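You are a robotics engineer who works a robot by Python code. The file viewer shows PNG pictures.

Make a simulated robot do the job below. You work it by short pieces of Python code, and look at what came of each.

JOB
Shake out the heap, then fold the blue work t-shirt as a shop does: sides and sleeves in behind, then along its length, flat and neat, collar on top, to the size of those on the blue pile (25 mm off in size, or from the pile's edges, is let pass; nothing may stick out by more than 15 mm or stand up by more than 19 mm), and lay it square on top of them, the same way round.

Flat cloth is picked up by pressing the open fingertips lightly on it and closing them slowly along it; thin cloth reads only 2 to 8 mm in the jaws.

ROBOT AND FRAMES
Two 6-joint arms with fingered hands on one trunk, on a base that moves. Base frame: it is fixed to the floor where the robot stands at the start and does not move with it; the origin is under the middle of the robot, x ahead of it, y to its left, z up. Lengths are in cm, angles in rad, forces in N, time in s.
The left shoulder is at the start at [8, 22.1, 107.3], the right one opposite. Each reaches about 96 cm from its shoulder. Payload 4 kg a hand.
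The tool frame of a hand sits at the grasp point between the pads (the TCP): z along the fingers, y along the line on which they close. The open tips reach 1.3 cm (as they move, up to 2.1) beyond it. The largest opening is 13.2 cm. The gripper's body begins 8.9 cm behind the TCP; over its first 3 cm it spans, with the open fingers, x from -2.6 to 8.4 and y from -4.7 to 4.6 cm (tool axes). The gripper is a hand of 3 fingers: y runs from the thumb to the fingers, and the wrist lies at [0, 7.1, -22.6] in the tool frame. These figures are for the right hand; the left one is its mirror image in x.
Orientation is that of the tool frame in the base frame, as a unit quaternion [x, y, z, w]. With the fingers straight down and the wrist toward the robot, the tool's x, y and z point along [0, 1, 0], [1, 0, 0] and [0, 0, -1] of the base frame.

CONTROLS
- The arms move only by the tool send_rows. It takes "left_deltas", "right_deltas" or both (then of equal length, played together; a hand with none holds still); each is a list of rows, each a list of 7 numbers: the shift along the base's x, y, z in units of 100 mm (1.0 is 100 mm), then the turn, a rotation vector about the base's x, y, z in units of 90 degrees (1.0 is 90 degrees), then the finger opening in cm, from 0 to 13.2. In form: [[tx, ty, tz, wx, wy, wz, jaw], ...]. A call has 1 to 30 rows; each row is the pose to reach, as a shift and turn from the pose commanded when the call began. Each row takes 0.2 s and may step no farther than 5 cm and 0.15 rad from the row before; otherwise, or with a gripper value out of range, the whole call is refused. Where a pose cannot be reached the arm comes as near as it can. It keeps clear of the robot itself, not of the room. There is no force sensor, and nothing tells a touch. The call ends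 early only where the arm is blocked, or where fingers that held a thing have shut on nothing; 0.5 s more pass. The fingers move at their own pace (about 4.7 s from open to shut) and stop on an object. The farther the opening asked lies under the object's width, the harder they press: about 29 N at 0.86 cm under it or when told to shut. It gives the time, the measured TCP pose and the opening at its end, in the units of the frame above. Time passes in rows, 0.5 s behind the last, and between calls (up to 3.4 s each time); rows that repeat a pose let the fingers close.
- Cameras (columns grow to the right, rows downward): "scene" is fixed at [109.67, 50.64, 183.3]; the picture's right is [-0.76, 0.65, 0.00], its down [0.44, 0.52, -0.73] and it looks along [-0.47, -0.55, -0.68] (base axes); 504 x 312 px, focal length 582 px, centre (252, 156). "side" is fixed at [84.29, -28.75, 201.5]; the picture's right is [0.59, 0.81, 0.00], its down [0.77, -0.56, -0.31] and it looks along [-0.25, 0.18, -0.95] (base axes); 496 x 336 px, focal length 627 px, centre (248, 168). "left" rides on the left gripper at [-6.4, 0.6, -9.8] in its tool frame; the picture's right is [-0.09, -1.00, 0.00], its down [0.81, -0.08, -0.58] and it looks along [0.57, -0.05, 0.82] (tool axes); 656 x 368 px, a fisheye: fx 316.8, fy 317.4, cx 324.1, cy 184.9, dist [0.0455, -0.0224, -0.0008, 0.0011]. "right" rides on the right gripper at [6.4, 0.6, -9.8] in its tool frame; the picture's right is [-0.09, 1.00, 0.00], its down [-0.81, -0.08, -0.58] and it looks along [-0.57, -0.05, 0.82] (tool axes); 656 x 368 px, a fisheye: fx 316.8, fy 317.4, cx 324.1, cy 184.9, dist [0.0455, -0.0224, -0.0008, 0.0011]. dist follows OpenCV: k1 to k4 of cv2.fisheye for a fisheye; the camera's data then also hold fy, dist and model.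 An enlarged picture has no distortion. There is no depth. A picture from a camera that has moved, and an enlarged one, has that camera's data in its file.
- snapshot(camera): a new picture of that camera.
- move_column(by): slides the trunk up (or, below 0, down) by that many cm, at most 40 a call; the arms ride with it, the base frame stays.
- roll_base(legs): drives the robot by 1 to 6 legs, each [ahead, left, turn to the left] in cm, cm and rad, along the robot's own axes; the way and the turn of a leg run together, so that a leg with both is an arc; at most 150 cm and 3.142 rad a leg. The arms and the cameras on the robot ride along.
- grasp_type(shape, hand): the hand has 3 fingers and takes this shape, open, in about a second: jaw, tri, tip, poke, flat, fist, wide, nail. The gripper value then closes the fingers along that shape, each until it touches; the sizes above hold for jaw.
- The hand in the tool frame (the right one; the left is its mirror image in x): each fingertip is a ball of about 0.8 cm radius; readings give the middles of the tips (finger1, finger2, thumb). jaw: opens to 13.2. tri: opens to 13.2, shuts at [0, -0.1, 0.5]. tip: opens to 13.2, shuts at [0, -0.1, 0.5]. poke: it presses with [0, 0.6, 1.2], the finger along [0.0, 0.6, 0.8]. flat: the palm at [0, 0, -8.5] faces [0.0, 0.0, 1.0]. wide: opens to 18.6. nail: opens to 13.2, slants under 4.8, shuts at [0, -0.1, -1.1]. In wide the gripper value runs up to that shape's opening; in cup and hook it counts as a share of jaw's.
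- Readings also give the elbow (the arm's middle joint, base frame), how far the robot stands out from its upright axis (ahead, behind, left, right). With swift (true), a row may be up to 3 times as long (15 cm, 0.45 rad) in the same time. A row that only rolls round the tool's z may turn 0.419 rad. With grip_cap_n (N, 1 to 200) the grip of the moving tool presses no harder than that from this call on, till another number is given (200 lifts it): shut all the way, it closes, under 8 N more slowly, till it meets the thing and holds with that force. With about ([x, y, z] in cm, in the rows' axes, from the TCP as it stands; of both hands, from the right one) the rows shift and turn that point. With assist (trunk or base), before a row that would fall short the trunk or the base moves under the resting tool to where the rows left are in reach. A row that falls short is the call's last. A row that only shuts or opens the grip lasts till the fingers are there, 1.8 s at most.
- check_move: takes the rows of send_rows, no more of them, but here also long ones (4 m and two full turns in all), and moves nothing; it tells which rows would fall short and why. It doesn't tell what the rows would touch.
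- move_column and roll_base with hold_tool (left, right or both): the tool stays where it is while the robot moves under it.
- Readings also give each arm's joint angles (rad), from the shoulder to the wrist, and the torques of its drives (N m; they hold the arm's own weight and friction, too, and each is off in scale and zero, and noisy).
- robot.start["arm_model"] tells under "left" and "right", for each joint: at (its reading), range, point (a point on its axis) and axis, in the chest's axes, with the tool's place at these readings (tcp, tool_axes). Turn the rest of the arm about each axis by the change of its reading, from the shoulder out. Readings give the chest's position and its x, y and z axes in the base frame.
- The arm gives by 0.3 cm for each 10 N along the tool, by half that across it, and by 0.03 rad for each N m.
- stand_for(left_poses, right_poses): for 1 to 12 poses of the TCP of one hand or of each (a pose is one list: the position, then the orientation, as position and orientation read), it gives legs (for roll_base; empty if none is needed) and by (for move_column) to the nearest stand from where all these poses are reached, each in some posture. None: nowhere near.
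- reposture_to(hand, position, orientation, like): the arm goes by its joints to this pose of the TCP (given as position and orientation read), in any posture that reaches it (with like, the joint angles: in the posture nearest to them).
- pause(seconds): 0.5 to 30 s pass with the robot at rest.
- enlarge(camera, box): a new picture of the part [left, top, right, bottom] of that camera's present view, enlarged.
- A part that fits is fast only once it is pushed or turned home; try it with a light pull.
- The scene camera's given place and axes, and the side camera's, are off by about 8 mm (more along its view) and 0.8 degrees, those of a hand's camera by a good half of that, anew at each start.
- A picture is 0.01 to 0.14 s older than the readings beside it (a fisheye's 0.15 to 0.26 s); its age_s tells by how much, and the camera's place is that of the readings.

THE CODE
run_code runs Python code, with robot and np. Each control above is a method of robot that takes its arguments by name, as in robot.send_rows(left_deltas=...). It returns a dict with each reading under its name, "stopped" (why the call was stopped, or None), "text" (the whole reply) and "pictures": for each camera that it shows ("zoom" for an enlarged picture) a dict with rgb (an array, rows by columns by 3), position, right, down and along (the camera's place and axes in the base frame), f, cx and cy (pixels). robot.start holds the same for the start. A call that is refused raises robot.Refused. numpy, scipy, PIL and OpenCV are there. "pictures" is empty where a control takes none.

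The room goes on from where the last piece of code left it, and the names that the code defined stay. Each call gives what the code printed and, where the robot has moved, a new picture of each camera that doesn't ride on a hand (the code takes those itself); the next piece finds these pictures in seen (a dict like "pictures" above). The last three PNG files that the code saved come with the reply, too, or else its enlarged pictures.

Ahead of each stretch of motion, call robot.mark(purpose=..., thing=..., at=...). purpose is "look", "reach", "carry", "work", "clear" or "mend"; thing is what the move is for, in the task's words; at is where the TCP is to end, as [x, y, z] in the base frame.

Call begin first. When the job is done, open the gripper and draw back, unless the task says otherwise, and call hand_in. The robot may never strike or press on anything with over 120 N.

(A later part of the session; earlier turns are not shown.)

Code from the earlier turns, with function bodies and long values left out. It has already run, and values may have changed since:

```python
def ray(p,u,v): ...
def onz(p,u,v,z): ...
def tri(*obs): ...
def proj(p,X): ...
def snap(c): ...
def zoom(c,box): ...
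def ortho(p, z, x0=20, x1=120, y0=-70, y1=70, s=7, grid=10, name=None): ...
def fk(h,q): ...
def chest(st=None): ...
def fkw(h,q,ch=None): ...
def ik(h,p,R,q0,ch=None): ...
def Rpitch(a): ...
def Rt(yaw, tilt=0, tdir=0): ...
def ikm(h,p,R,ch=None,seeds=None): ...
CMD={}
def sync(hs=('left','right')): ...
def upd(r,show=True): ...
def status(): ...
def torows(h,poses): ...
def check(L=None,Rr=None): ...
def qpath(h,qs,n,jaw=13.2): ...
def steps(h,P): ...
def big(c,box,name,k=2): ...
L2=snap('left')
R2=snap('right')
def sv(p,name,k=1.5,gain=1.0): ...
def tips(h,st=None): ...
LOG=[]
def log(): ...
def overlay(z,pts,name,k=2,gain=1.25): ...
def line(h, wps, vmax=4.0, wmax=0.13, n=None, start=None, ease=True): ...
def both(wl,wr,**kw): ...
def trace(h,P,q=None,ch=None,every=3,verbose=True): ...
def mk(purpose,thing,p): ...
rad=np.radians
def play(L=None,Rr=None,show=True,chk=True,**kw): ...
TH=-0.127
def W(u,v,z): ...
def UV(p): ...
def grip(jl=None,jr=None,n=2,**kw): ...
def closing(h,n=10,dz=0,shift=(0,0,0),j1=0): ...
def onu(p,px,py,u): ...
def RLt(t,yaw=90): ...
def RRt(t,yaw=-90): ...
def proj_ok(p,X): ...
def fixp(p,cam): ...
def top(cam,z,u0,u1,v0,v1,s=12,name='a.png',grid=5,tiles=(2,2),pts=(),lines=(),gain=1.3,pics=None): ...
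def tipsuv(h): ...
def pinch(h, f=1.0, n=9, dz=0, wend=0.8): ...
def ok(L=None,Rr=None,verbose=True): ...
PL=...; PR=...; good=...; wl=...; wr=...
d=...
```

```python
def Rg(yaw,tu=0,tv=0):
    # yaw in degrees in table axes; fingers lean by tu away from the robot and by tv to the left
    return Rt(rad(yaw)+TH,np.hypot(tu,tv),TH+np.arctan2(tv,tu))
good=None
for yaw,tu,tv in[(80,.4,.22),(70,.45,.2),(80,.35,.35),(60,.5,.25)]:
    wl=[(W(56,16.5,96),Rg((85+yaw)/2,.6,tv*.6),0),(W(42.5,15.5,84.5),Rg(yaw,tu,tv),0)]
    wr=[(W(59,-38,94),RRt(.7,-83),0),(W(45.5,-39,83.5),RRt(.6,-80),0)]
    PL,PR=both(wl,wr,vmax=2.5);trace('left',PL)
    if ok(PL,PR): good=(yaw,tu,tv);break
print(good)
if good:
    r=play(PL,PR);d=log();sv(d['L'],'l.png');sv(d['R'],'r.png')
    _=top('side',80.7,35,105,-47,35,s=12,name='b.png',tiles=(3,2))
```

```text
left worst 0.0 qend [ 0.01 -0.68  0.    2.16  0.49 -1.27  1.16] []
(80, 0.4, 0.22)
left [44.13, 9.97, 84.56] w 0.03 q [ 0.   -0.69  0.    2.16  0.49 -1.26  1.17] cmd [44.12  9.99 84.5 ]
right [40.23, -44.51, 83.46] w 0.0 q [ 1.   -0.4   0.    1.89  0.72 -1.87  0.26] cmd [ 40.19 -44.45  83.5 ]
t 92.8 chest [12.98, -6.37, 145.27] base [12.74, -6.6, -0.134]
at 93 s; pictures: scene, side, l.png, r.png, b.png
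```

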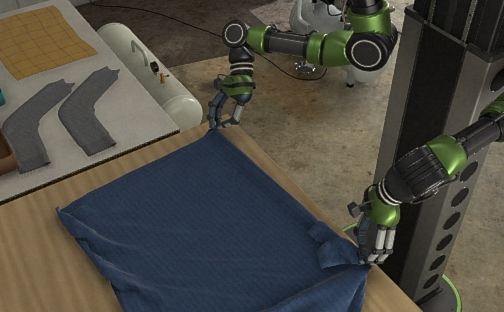

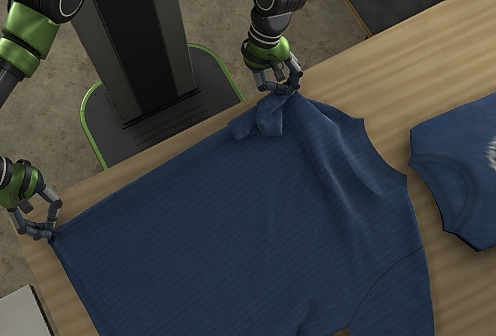

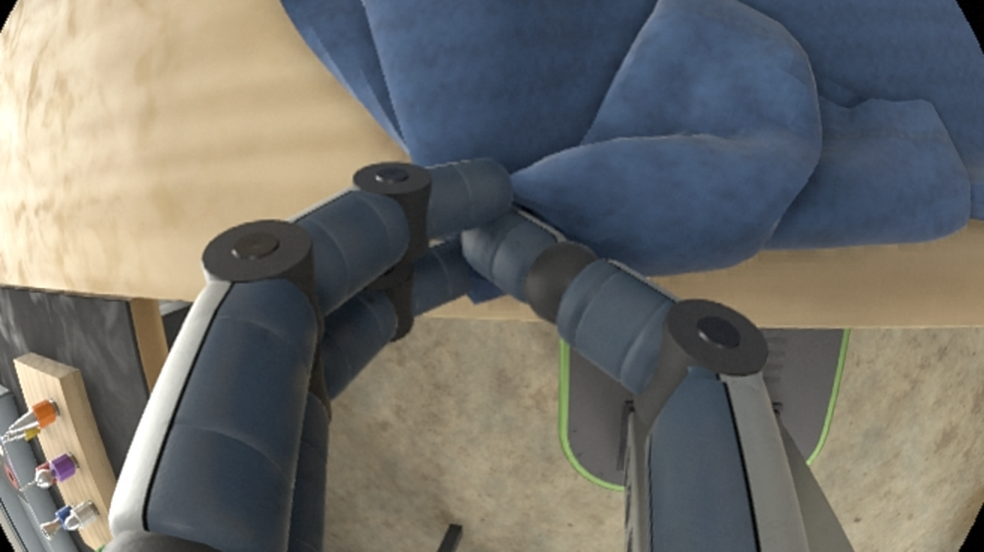

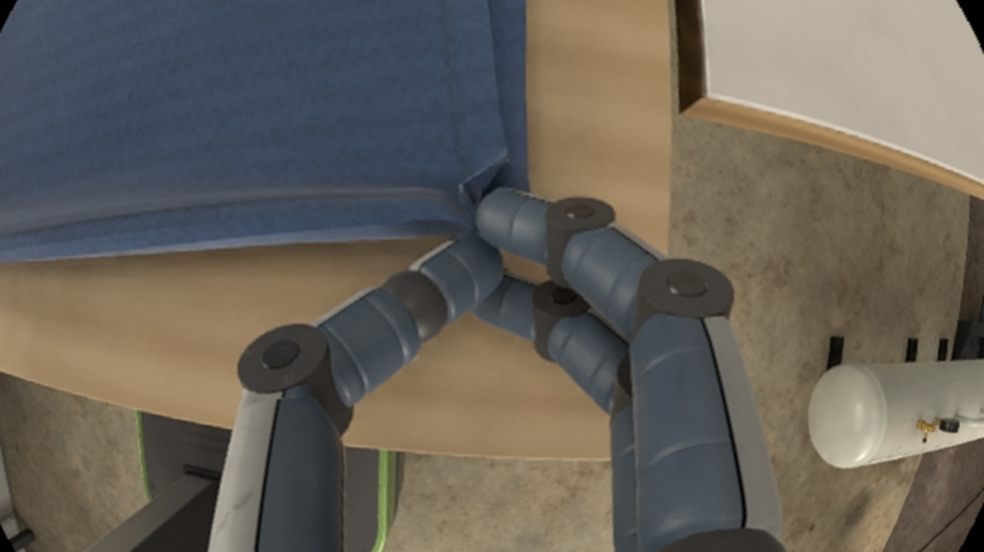

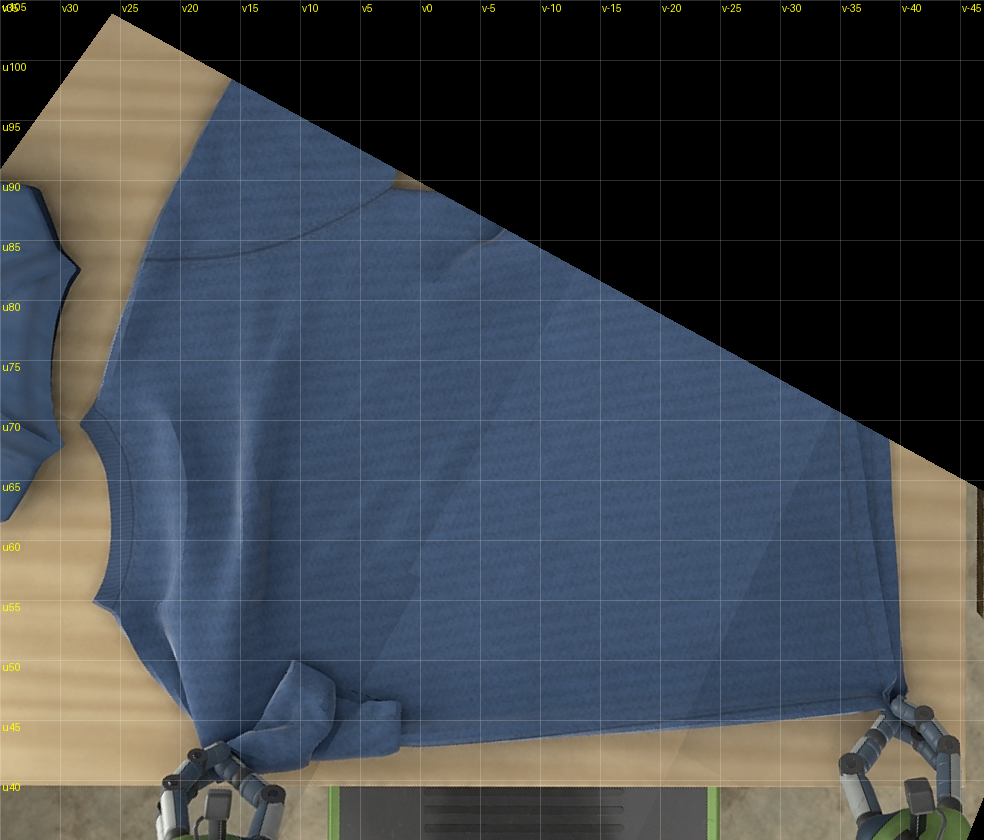

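```python
_=top('scene',80.6,35,105,-47,35,s=12,name='a.png',tiles=(3,2))
_=top('side',81.5,37,62,-5,30,s=28,name='b.png',tiles=(2,2))
```

```text
at 93 s; pictures: a.png, b.png
```

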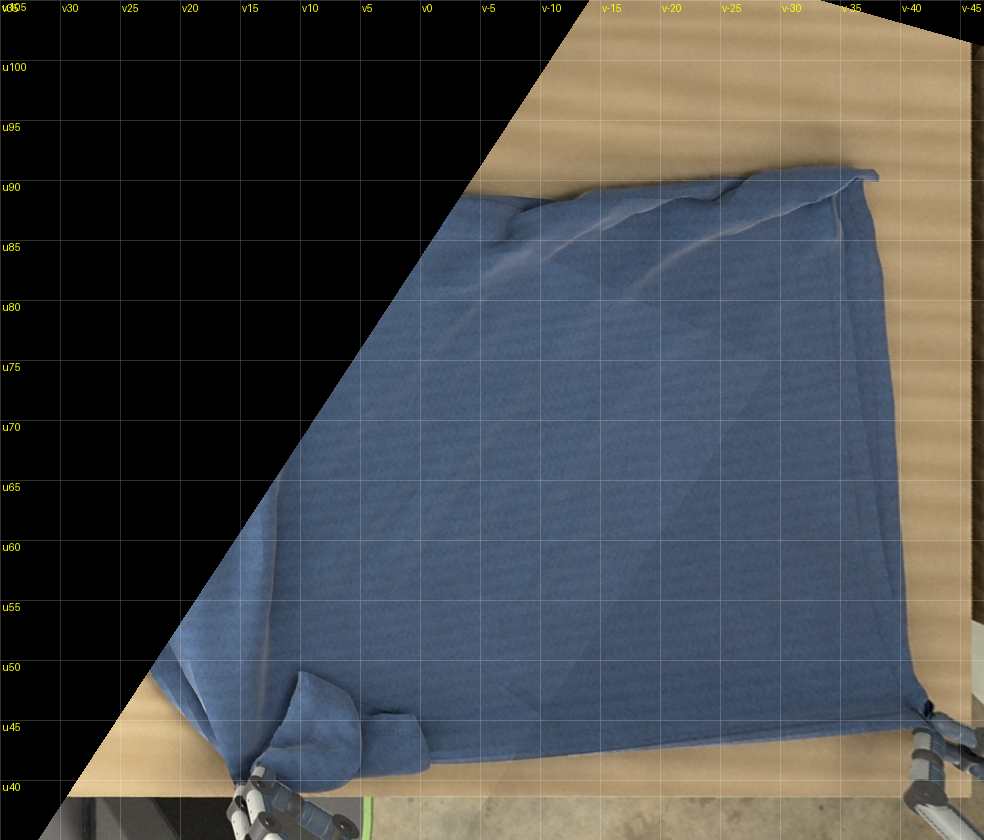

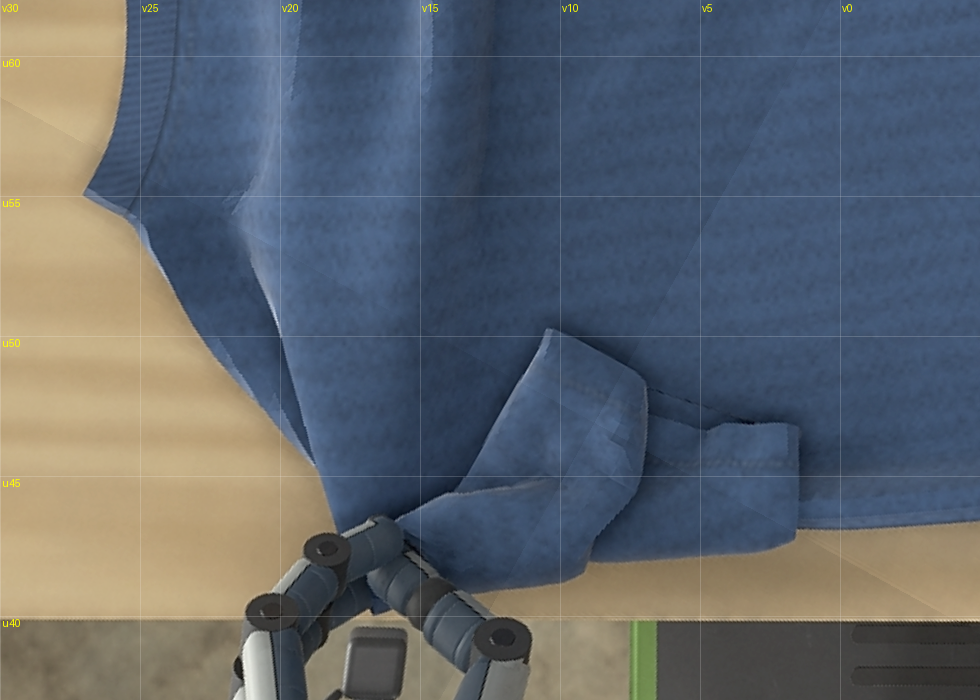

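```python
print(len(LOG))
Lb=LOG[1]['L'];Lc=[x for x in LOG if abs(x['st']['left_position'][2]-120)<.3][0]['L'];Ld=[x for x in LOG if abs(x['st']['left_position'][2]-109.05)<.02 and x['st']['t']>80][0]['L'];Le=[x for x in LOG if abs(x['st']['left_position'][2]-104.05)<.05][0]['L']
k=1.5
def T(*o):
    x,e=tri(*[(p,a/k,b/k) for p,a,b in o]);return UV(x),np.round(e,2)
print('near fold',T((L2,584,407),(Lb,452,384),(Lc,64,290),(Ld,45,391)))
print('far fold',T((L2,453,216),(Lb,364,178),(Lc,119,91),(Ld,105,151)))
print('far collar corner',T((Lc,326,97),(Ld,359,146),(R2,66,95)))
print('near collar corner',T((L2,826,184),(Lb,708,229),(R2,72,318)))
print('needle tip',T((L2,605,203),(Lb,503,200),(Lc,184,215),(Ld,186,299),(Le,134,100)))
top('left',83,55,97,22,68,s=18,name='a.png',pics=[L2]);top('left',83,55,97,22,68,s=18,name='b.png',pics=[Lb]);_=top('left',83,55,97,22,68,s=18,name='c.png',pics=[Ld])
```

```text
17
near fold (array([64.86, 64.38, 83.58]), array([0.52, 0.38, 0.46, 0.44]))
far fold (array([90.89, 60.94, 84.81]), array([0.59, 0.76, 0.72, 0.64]))
far collar corner (array([89.68, 31.74, 83.  ]), array([0.61, 0.32, 0.88]))
near collar corner (array([62.09, 32.91, 82.98]), array([0.08, 0.15, 0.18]))
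needle tip (array([74.72, 45.53, 84.81]), array([0.41, 0.43, 0.52, 0.17, 0.19]))
at 93 s; pictures: a.png, b.png, c.png
```

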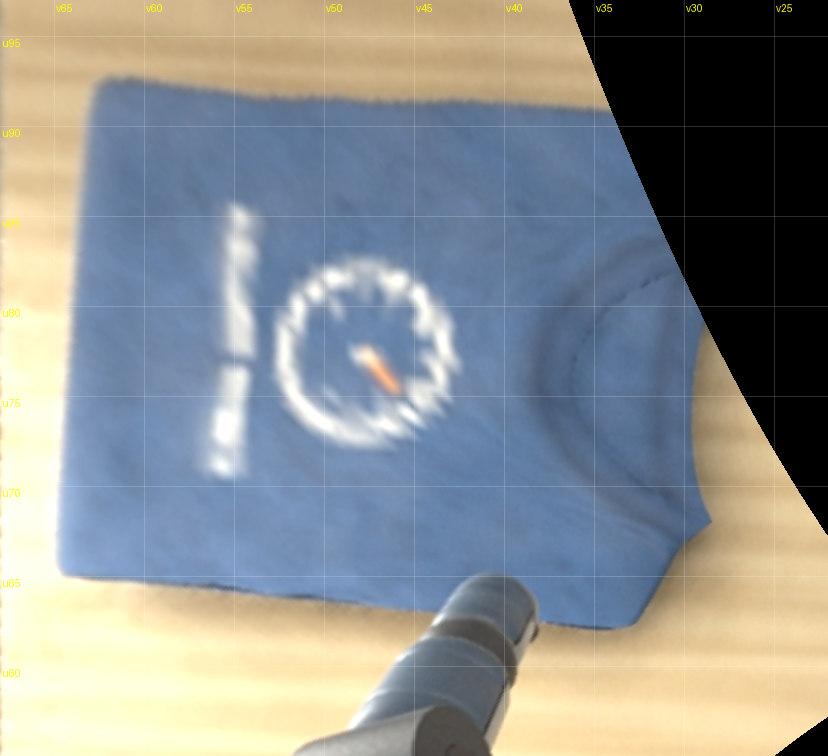

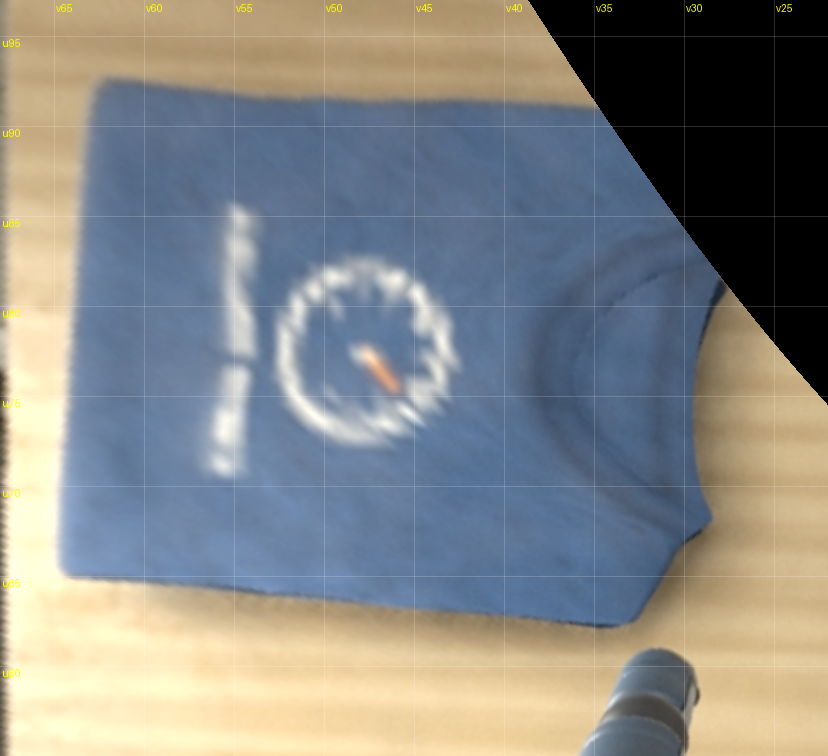

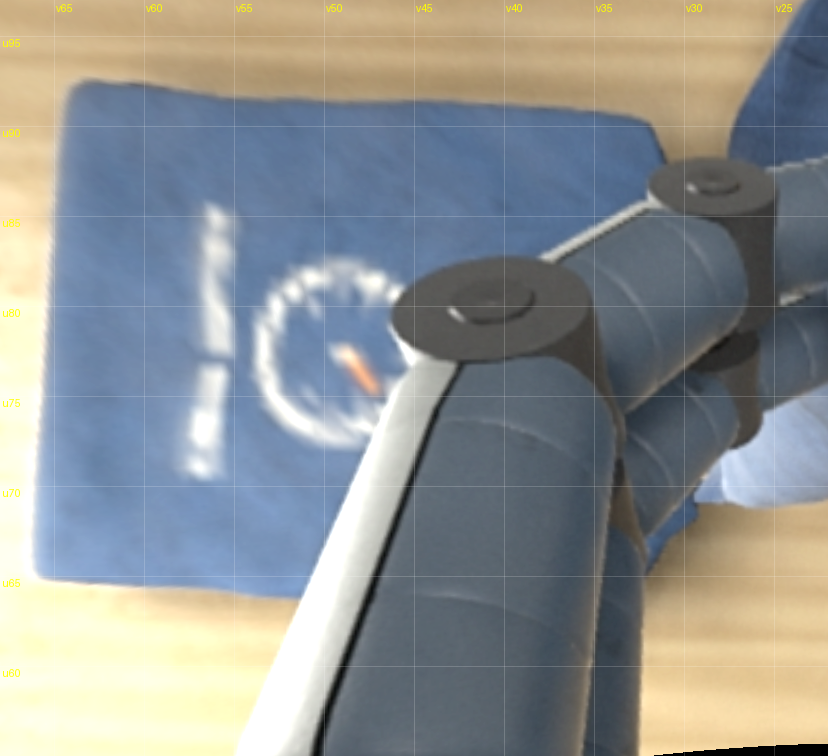

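```python
good=None
for yaw,tu,tv in[(80,.3,.28),(80,.25,.35),(75,.35,.35)]:
    PL=line('left',[(W(39,17.8,83),Rg(yaw,tu,tv),0)],vmax=1.2);trace('left',PL)
    if ok(PL): good=(yaw,tu,tv);break
print(good)
mk('work','smooth the near shoulder of the blue work t-shirt',PL[-1][0])
PR=line('right',[(W(44.5,-39.3,82.8),None,0)],n=len(PL))
r=play(PL,PR);d=log();sv(d['L'],'l.png')
_=top('side',81,33,75,-10,32,s=22,name='b.png',tiles=(2,2))
```

```text
left worst 0.0 qend [ 0.08 -0.71  0.    2.14  0.43 -1.34  1.15] []
(80, 0.3, 0.28)
left [40.94, 12.59, 83.05] w 0.04 q [ 0.08 -0.72  0.    2.15  0.43 -1.33  1.15] cmd [40.94 12.72 83.  ]
right [39.16, -44.68, 82.74] w 0.0 q [ 1.05 -0.4   0.    1.87  0.7  -1.89  0.21] cmd [ 39.16 -44.62  82.8 ]
t 94.7 chest [12.97, -6.37, 145.27] base [12.75, -6.6, -0.134]
at 95 s; pictures: scene, side, l.png, b.png
```

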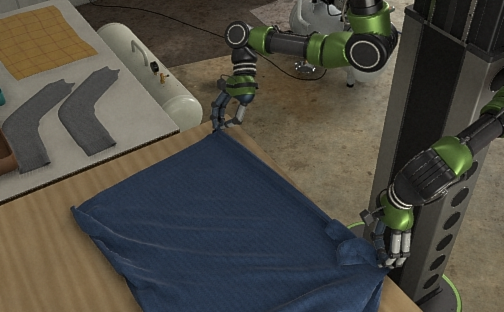

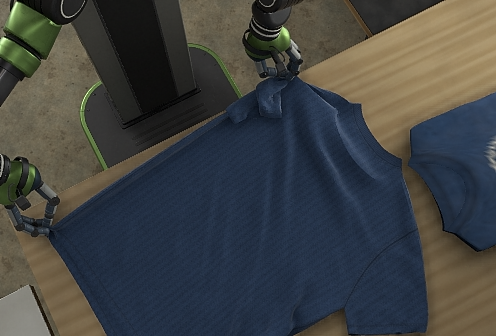

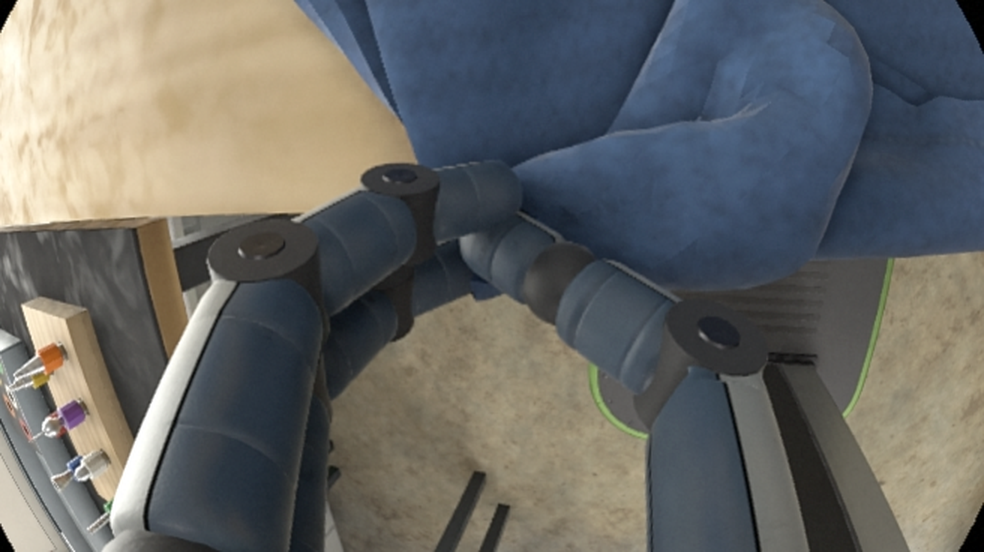

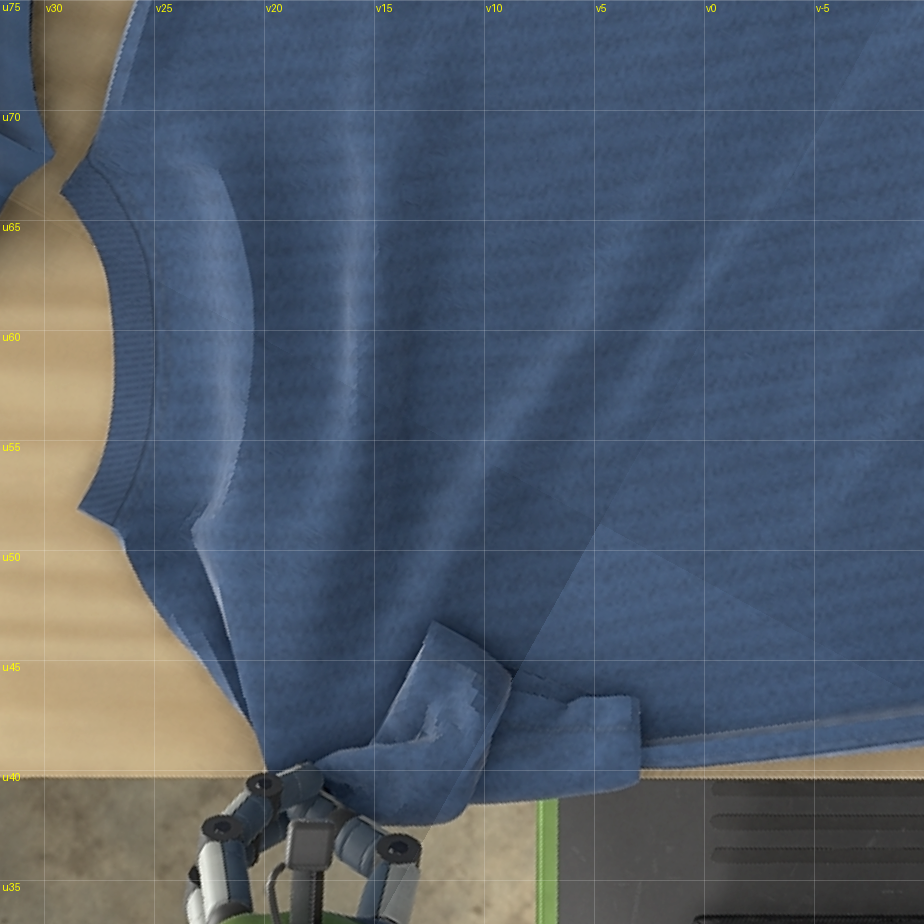

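```python
mk('clear','near sleeve of the blue work t-shirt',W(45,15,93))
PL=line('left',[(W(39,17.8,82.8),None,3.5)],n=6,ease=False)
PL+=line('left',[(W(38.3,18.8,87),Rg(80,.3,.3),4.5),(W(45,15,93),Rg(80,.3,.15),4.5)],start=PL[-1],vmax=2.5)
trace('left',PL)
r=play(PL);d=log();sv(d['L'],'l.png')
_=top('side',81,33,75,-10,32,s=22,name='b.png',tiles=(2,2))
_=top('left',81.5,33,58,-3,28,s=30,name='a.png',tiles=(2,2))
```

```text
left worst 0.0 qend [ 0.07 -0.55  0.    2.35  0.55 -1.68  1.33] []
Traceback (most recent call last):
  File "code48", line 6, in <module>
    r=play(PL);d=log();sv(d['L'],'l.png')
  File "code19", line 10, in play
    if 'fall short' in r['text']: raise RuntimeError('CHECK n=%d: '%n+r['text'][:700])
                                  ^^^^^^^^^^^^^^^^^^^^^^^^^^^^^^^^^^^^^^^^^^^^^^^^^^^^
RuntimeError: CHECK n=14: left hand would fall short: row 10, 11 (row 10: the arm would meet the robot's body; short by 0.6 cm and 0.017 rad; another posture of the arm reaches the last pose; with assist the robot looks for a place from which the rows are in reach)
left fingertips at the last pose, as now bent (base frame): [[47.7, 8.8, 93.1], [45.8, 10.2, 92.4], [46.5, 8.9, 93.0]]
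at 95 s; pictures: scene, side
```

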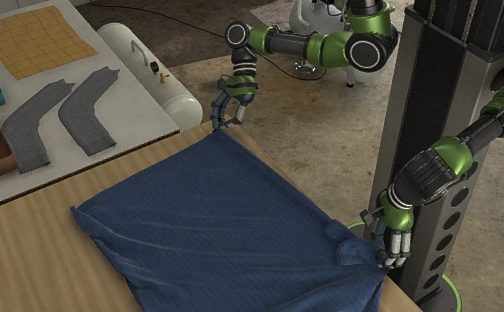

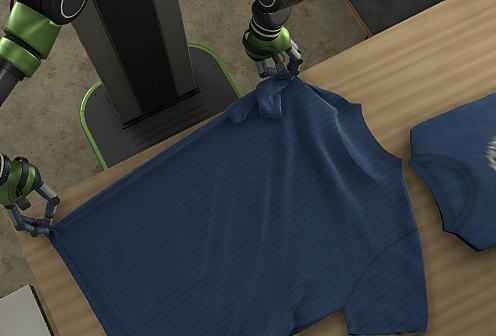

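```python
PL=line('left',[(W(39,17.8,82.8),None,3.5)],n=6,ease=False)
PL+=line('left',[(W(39.3,18,87),Rg(80,.28,.36),4.5),(W(46,14.5,93),Rg(80,.3,.18),4.5)],start=PL[-1],vmax=2.5)
r=play(PL);d=log();sv(d['L'],'l.png')
_=top('side',81,33,75,-10,32,s=22,name='b.png',tiles=(2,2))
_=top('left',81.5,33,58,-3,28,s=30,name='a.png',tiles=(2,2))
```

```text
left [47.48, 8.49, 93.05] w 4.47 q [-0.   -0.52  0.    2.35  0.51 -1.66  1.4 ] cmd [47.47  8.56 93.  ]
right [39.22, -44.76, 82.76] w 0.0 q [ 1.05 -0.4   0.    1.87  0.7  -1.88  0.21] cmd [ 39.16 -44.62  82.8 ]
t 99.6 chest [13.02, -6.38, 145.27] base [12.75, -6.6, -0.134]
at 100 s; pictures: scene, side, l.png, b.png, a.png
```

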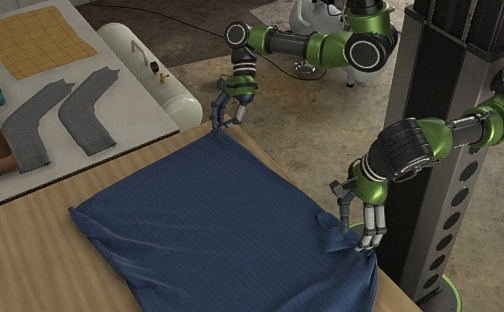

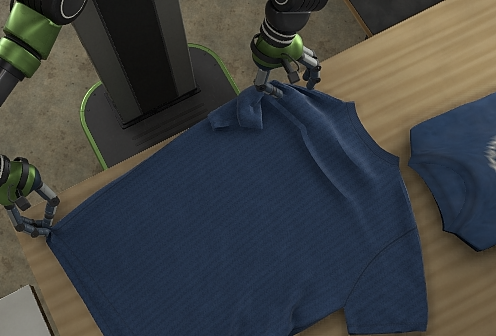

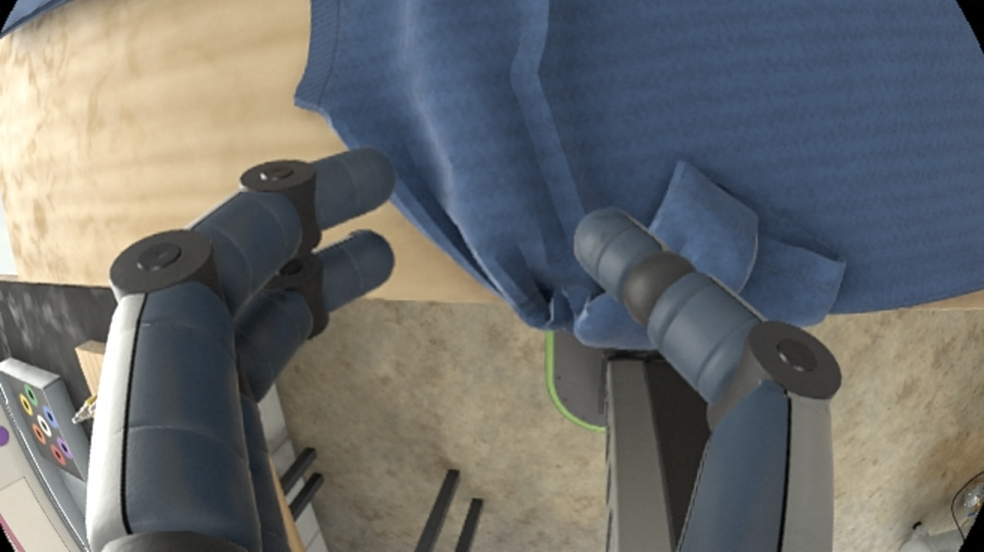

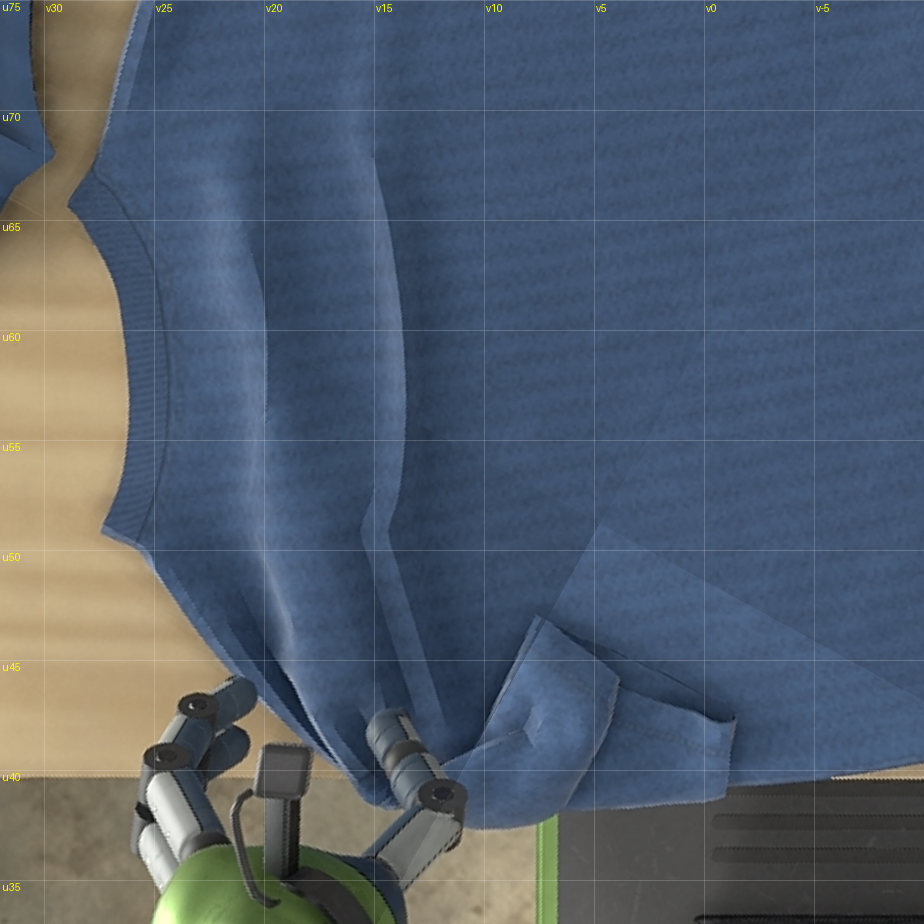

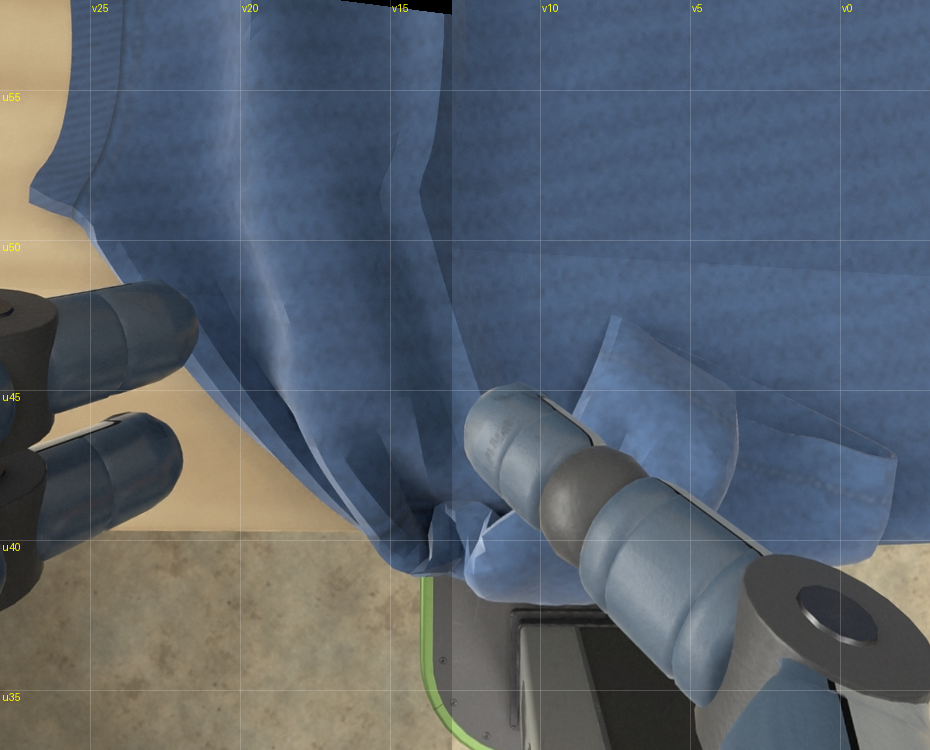

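```python
La=LOG[-1]['L'];za=zoom('left',[400,90,580,250]);overlay(za,[],'a.png',1.5)
mk('reach','near cuff of the blue work t-shirt',W(45.3,8,82.5))
PL=line('left',[(W(45.3,8,87),Rg(66,.15,.06),4.2)],vmax=2.5);trace('left',PL)
r=play(PL);d=log();zb=zoom('left',[240,40,480,260]);overlay(zb,[],'b.png',1.5);print(tipsuv('left'))
```

```text
left worst 0.0 qend [-0.18 -0.39  0.    2.1   0.6  -1.73  1.38] []
left [45.99, 2.11, 87.04] w 4.14 q [-0.19 -0.4   0.    2.1   0.59 -1.72  1.39] cmd [45.95  2.2  87.  ]
right [39.22, -44.76, 82.76] w 0.0 q [ 1.05 -0.4   0.    1.87  0.7  -1.88  0.21] cmd [ 39.16 -44.62  82.8 ]
t 101.4 chest [13.01, -6.38, 145.27] base [12.74, -6.6, -0.134]
[[47.67 10.14 86.85]
 [45.47 11.02 86.74]
 [44.24  5.16 86.3 ]]
at 101 s; pictures: scene, side, a.png, b.png
```

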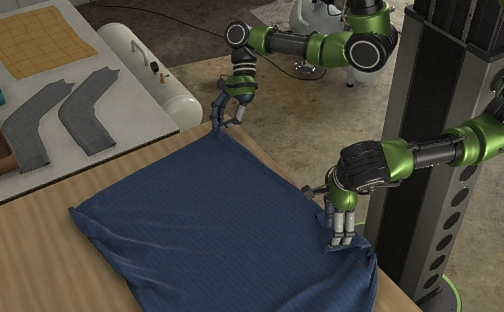

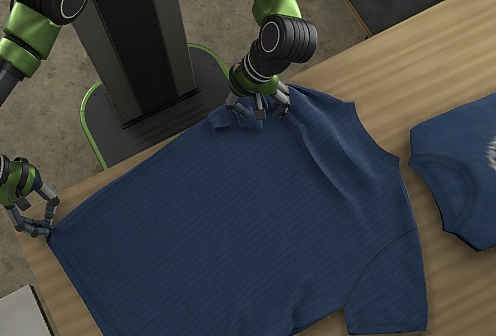

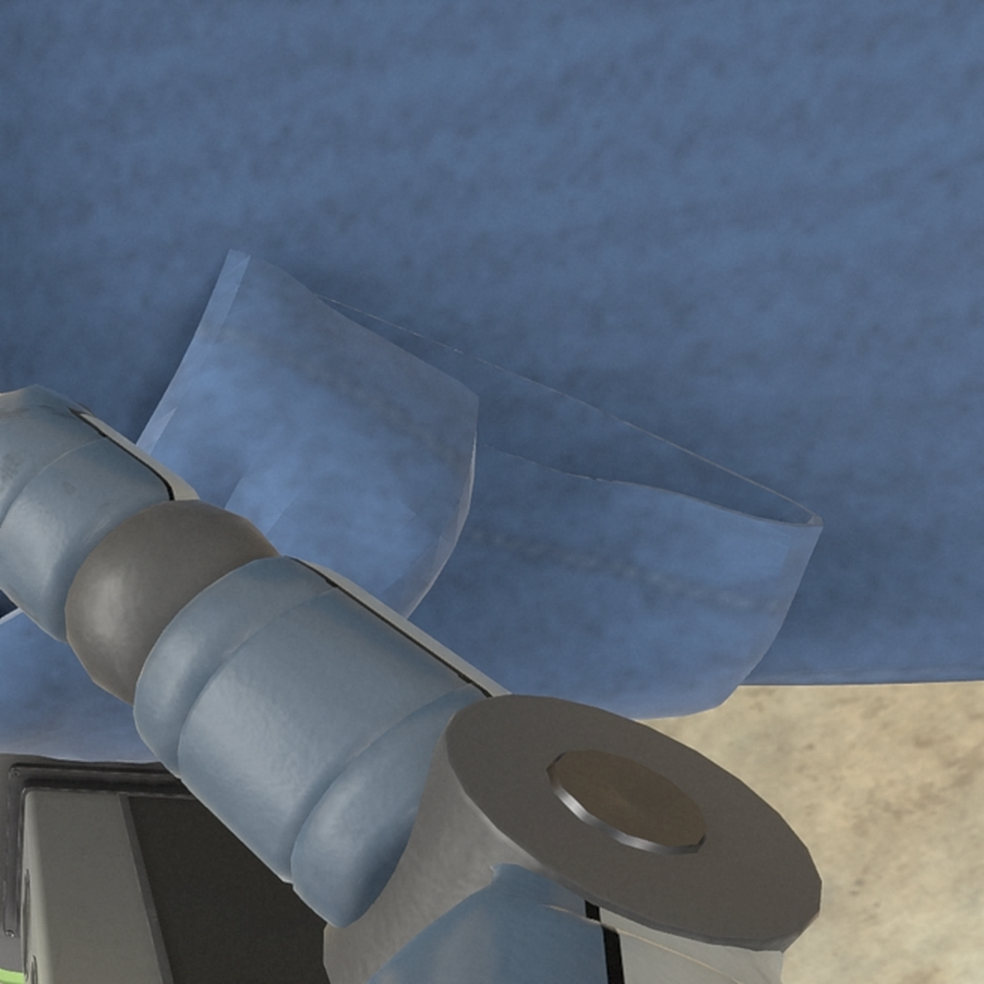

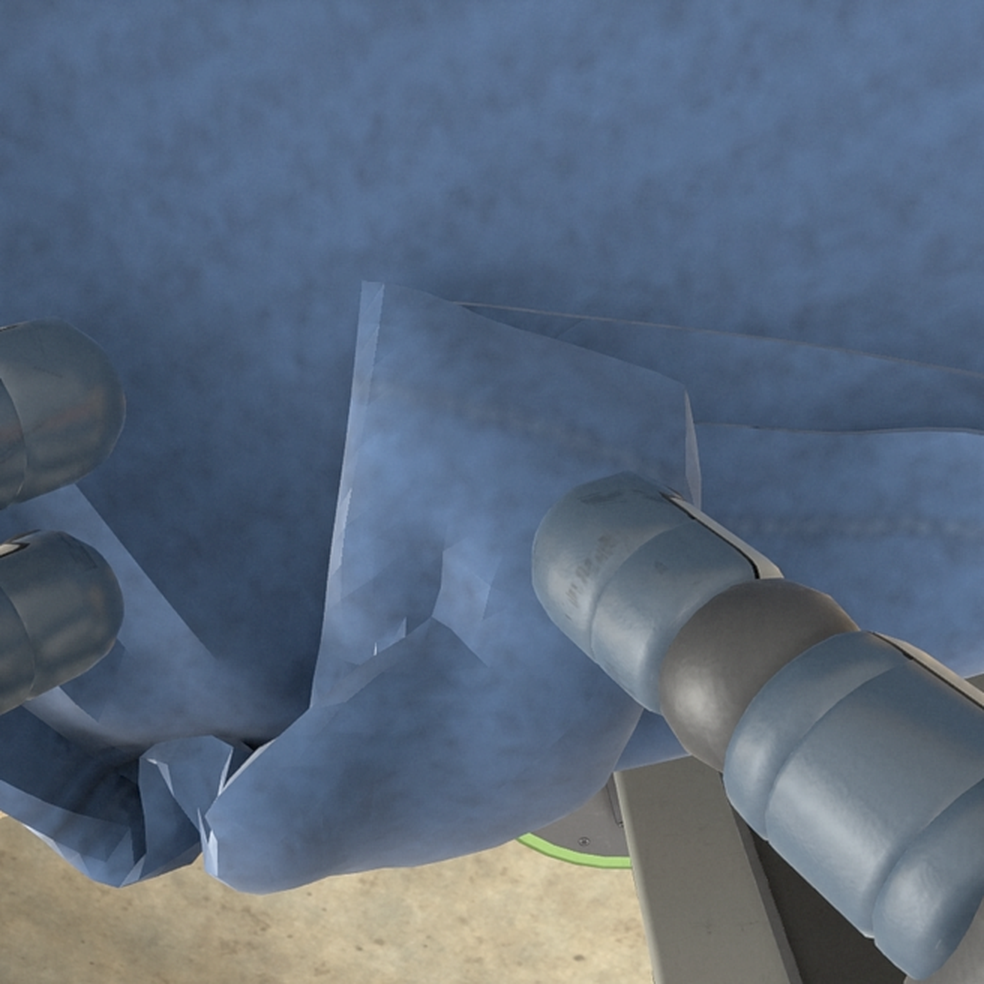

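```python
print('C',T((za,232,250),(zb,363,281)));print('bulge corner',T((za,477,397),(zb,686,385)));print('lower edge join',T((za,320,296),(zb,460,303)))
print('edge pt',UV(onz(zb,345*1/1.5,500/1.5,82.)),UV(onz(zb,312/1.5,705/1.5,82.)))
```

```text
C (array([47.41,  7.43, 80.91]), array([0.03, 0.03]))
bulge corner (array([44.94,  3.56, 81.72]), array([0.03, 0.03]))
lower edge join (array([46.76,  6.16, 81.61]), array([0.07, 0.07]))
edge pt [44.71  8.45 82.  ] [41.57 10.03 82.  ]
at 101 s; pictures: none, as the robot has not moved
```

```python
def Rc(yaw,t):
    # closing axis level at heading yaw (deg, table axes), fingers leaning by t about it, away from the robot
    a=rad(yaw)-np.pi/2
    if np.cos(a)<0: a+=np.pi
    return Rt(rad(yaw)+TH,t,TH+a)
RL=Rc(64,.12)
r=play(line('left',[(W(44.9,7.1,84.5),RL,4.2),(W(44.85,7.05,82.3),RL,4.2)],vmax=1.5));print(tipsuv('left'))
mk('work','pinch the near cuff of the blue work t-shirt',CMD['left'][0])
r=play(pinch('left',0.0),chk=False);d=log();sv(d['L'],'l.png');print(tipsuv('left'))
```

```text
left [45.4, 1.21, 82.32] w 4.14 q [-0.12 -0.38  0.    1.93  0.7  -1.68  1.23] cmd [45.38  1.31 82.3 ]
right [39.22, -44.76, 82.76] w 0.0 q [ 1.05 -0.4   0.    1.87  0.7  -1.88  0.21] cmd [ 39.16 -44.62  82.8 ]
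t 102.7 chest [13.02, -6.38, 145.27] base [12.75, -6.6, -0.134]
[[47.26  9.04 81.79]
 [45.09  9.99 81.66]
 [43.65  4.17 81.95]]
left [45.38, 1.21, 82.31] w 0.99 q [-0.12 -0.38  0.    1.93  0.7  -1.68  1.23] cmd [45.38  1.31 82.3 ]
right [39.22, -44.76, 82.76] w 0.0 q [ 1.05 -0.4   0.    1.87  0.7  -1.88  0.21] cmd [ 39.16 -44.62  82.8 ]
t 105.8 chest [13.02, -6.38, 145.27] base [12.75, -6.6, -0.134]
[[46.24  6.95 82.09]
 [44.29  8.23 81.87]
 [44.59  6.51 82.28]]
at 106 s; pictures: scene, side, l.png
```

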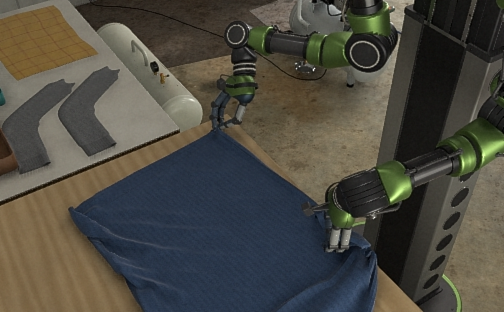

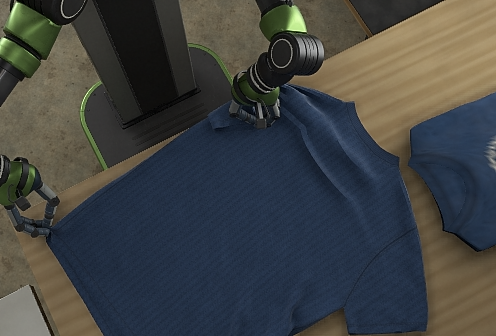

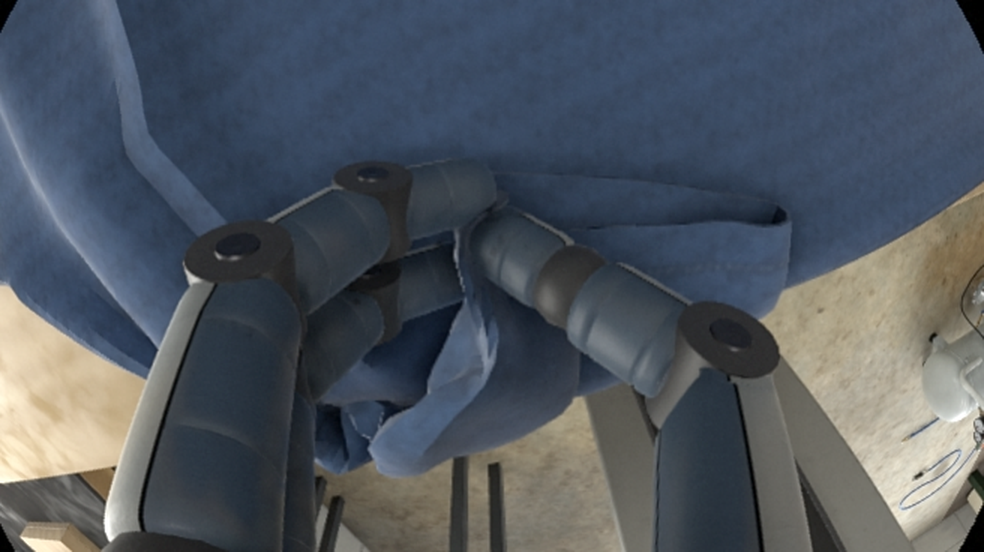

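```python
mk('work','fold the near side and sleeve in',W(63.5,14,83.5))
wl=[(W(44.6,8.5,88),Rg(66,.2,.05),0),(W(46,13,97.5),Rg(68,.35,.2),0)]
wr=[(W(46,-39.2,85.5),RRt(.6,-80),0),(W(50.5,-38.8,88.5),RRt(.55,-80),0)]
PL,PR=both(wl,wr,vmax=2);trace('left',PL);trace('right',PR)
r=play(PL,PR);d=log();sv(d['L'],'l.png')
_=top('side',80.7,33,105,-47,35,s=12,name='b.png',tiles=(3,2));_=top('scene',80.6,33,105,-47,35,s=12,name='a.png',tiles=(3,2))
```

```text
left worst 0.0 qend [-0.12 -0.47  0.    2.45  0.45 -1.84  1.38] []
right worst 0.0 qend [ 0.8  -0.31  0.    1.99  0.77 -1.89  0.57] []
left [47.31, 7.04, 97.51] w 0.97 q [-0.12 -0.48  0.    2.46  0.45 -1.83  1.38] cmd [47.28  7.07 97.5 ]
right [45.24, -44.99, 88.42] w 0.0 q [ 0.8  -0.32  0.    1.99  0.77 -1.9   0.57] cmd [ 45.18 -44.88  88.5 ]
t 108.6 chest [13.01, -6.39, 145.27] base [12.75, -6.6, -0.134]
at 109 s; pictures: scene, side, l.png, b.png, a.png
```

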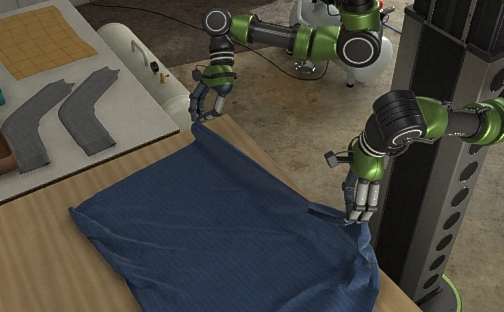

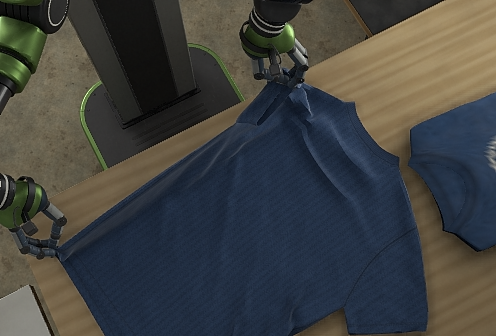

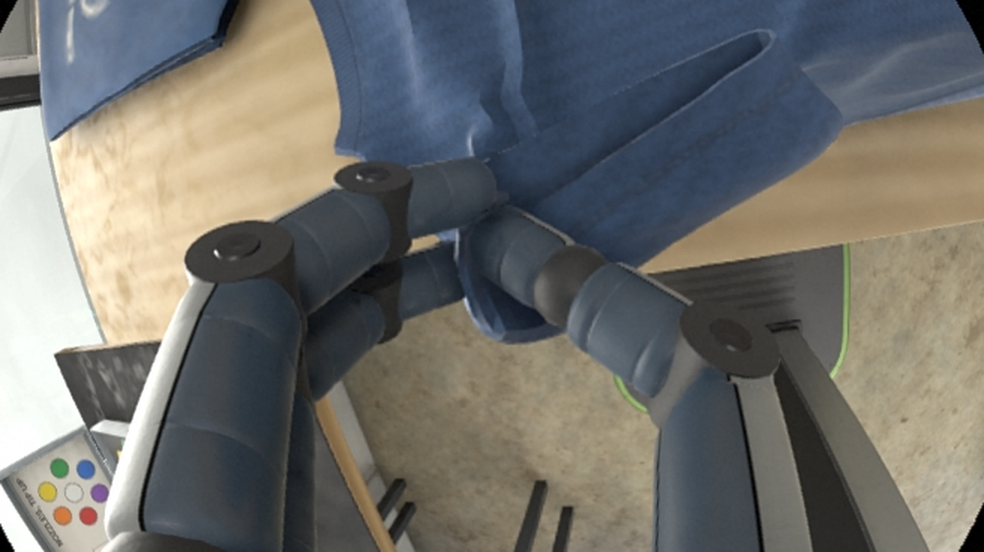

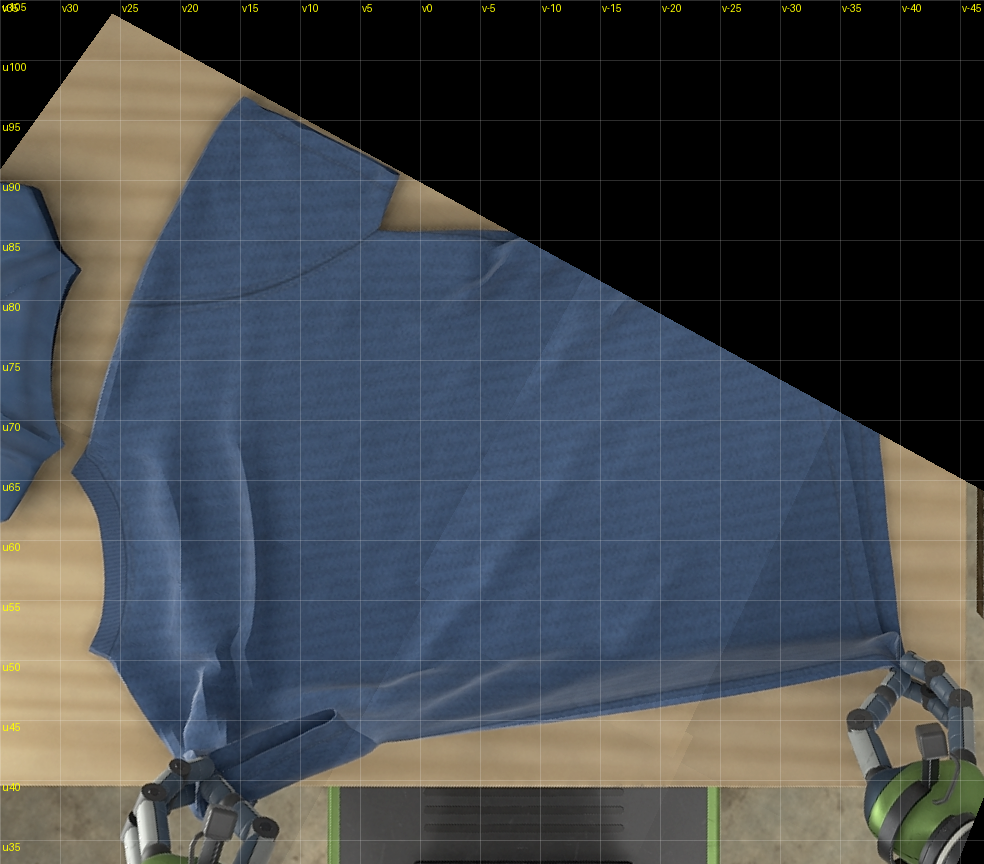

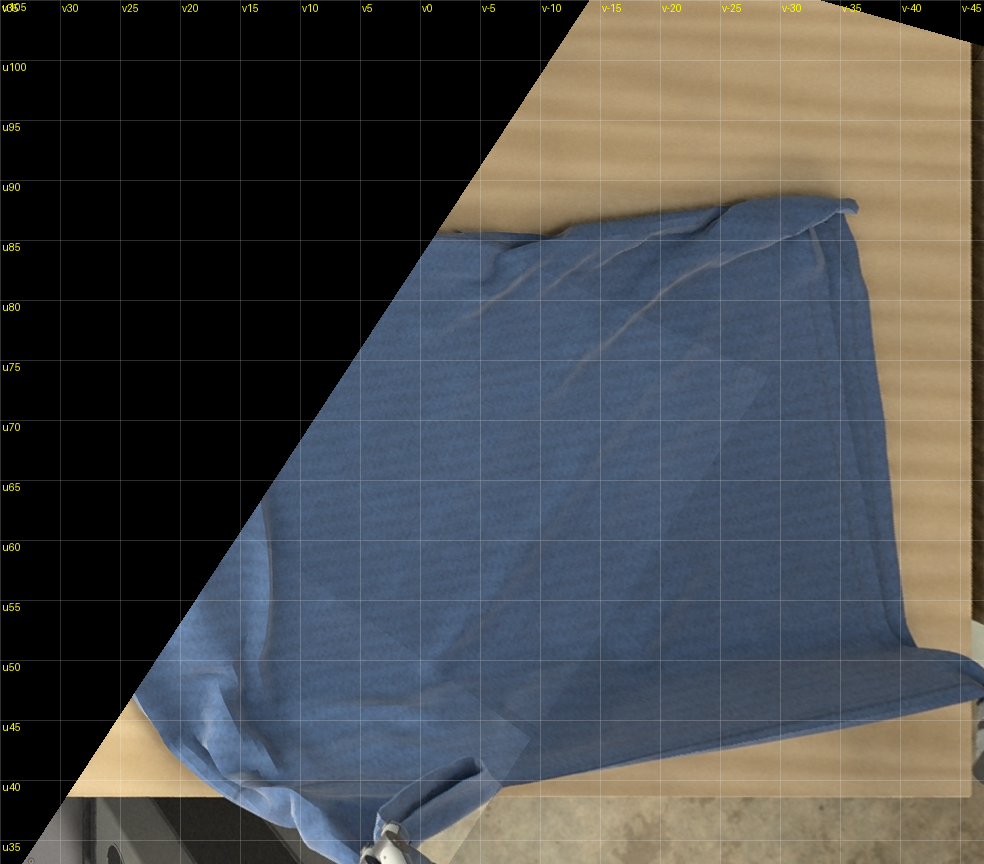

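```python
wl=[(W(54,13.5,97.5),Rg(68,.3,.1),0),(W(62,12.8,91),Rg(66,.25,0),0),(W(65.3,12.2,84.5),Rc(66,.2),0)]
wr=[(W(54,-38.6,88),RRt(.5,-82),0),(W(57.5,-38.2,85.8),RRt(.42,-84),0),(W(59.2,-37.9,83.2),RRt(.35,-85),0)]
PL,PR=both(wl,wr,vmax=2);trace('left',PL);trace('right',PR)
r=play(PL,PR);d=log();sv(d['L'],'l.png')
_=top('side',81,33,105,-47,35,s=12,name='b.png',tiles=(3,2));_=top('scene',81,33,105,-47,35,s=12,name='a.png',tiles=(3,2))
```

```text
left worst 0.0 qend [ 0.08  0.12  0.    1.5   0.71 -1.78  1.1 ] []
right worst 0.0 qend [ 0.53 -0.07  0.    1.66  0.73 -1.73  0.89] []
left [66.39, 3.77, 84.5] w 0.97 q [ 0.08  0.11  0.    1.52  0.71 -1.78  1.11] cmd [66.32  3.83 84.5 ]
right [53.94, -45.12, 83.15] w 0.0 q [ 0.54 -0.07  0.    1.67  0.73 -1.74  0.88] cmd [ 53.92 -45.09  83.2 ]
t 113.6 chest [13.2, -6.43, 145.27] base [12.75, -6.6, -0.134]
at 114 s; pictures: scene, side, l.png, b.png, a.png
```

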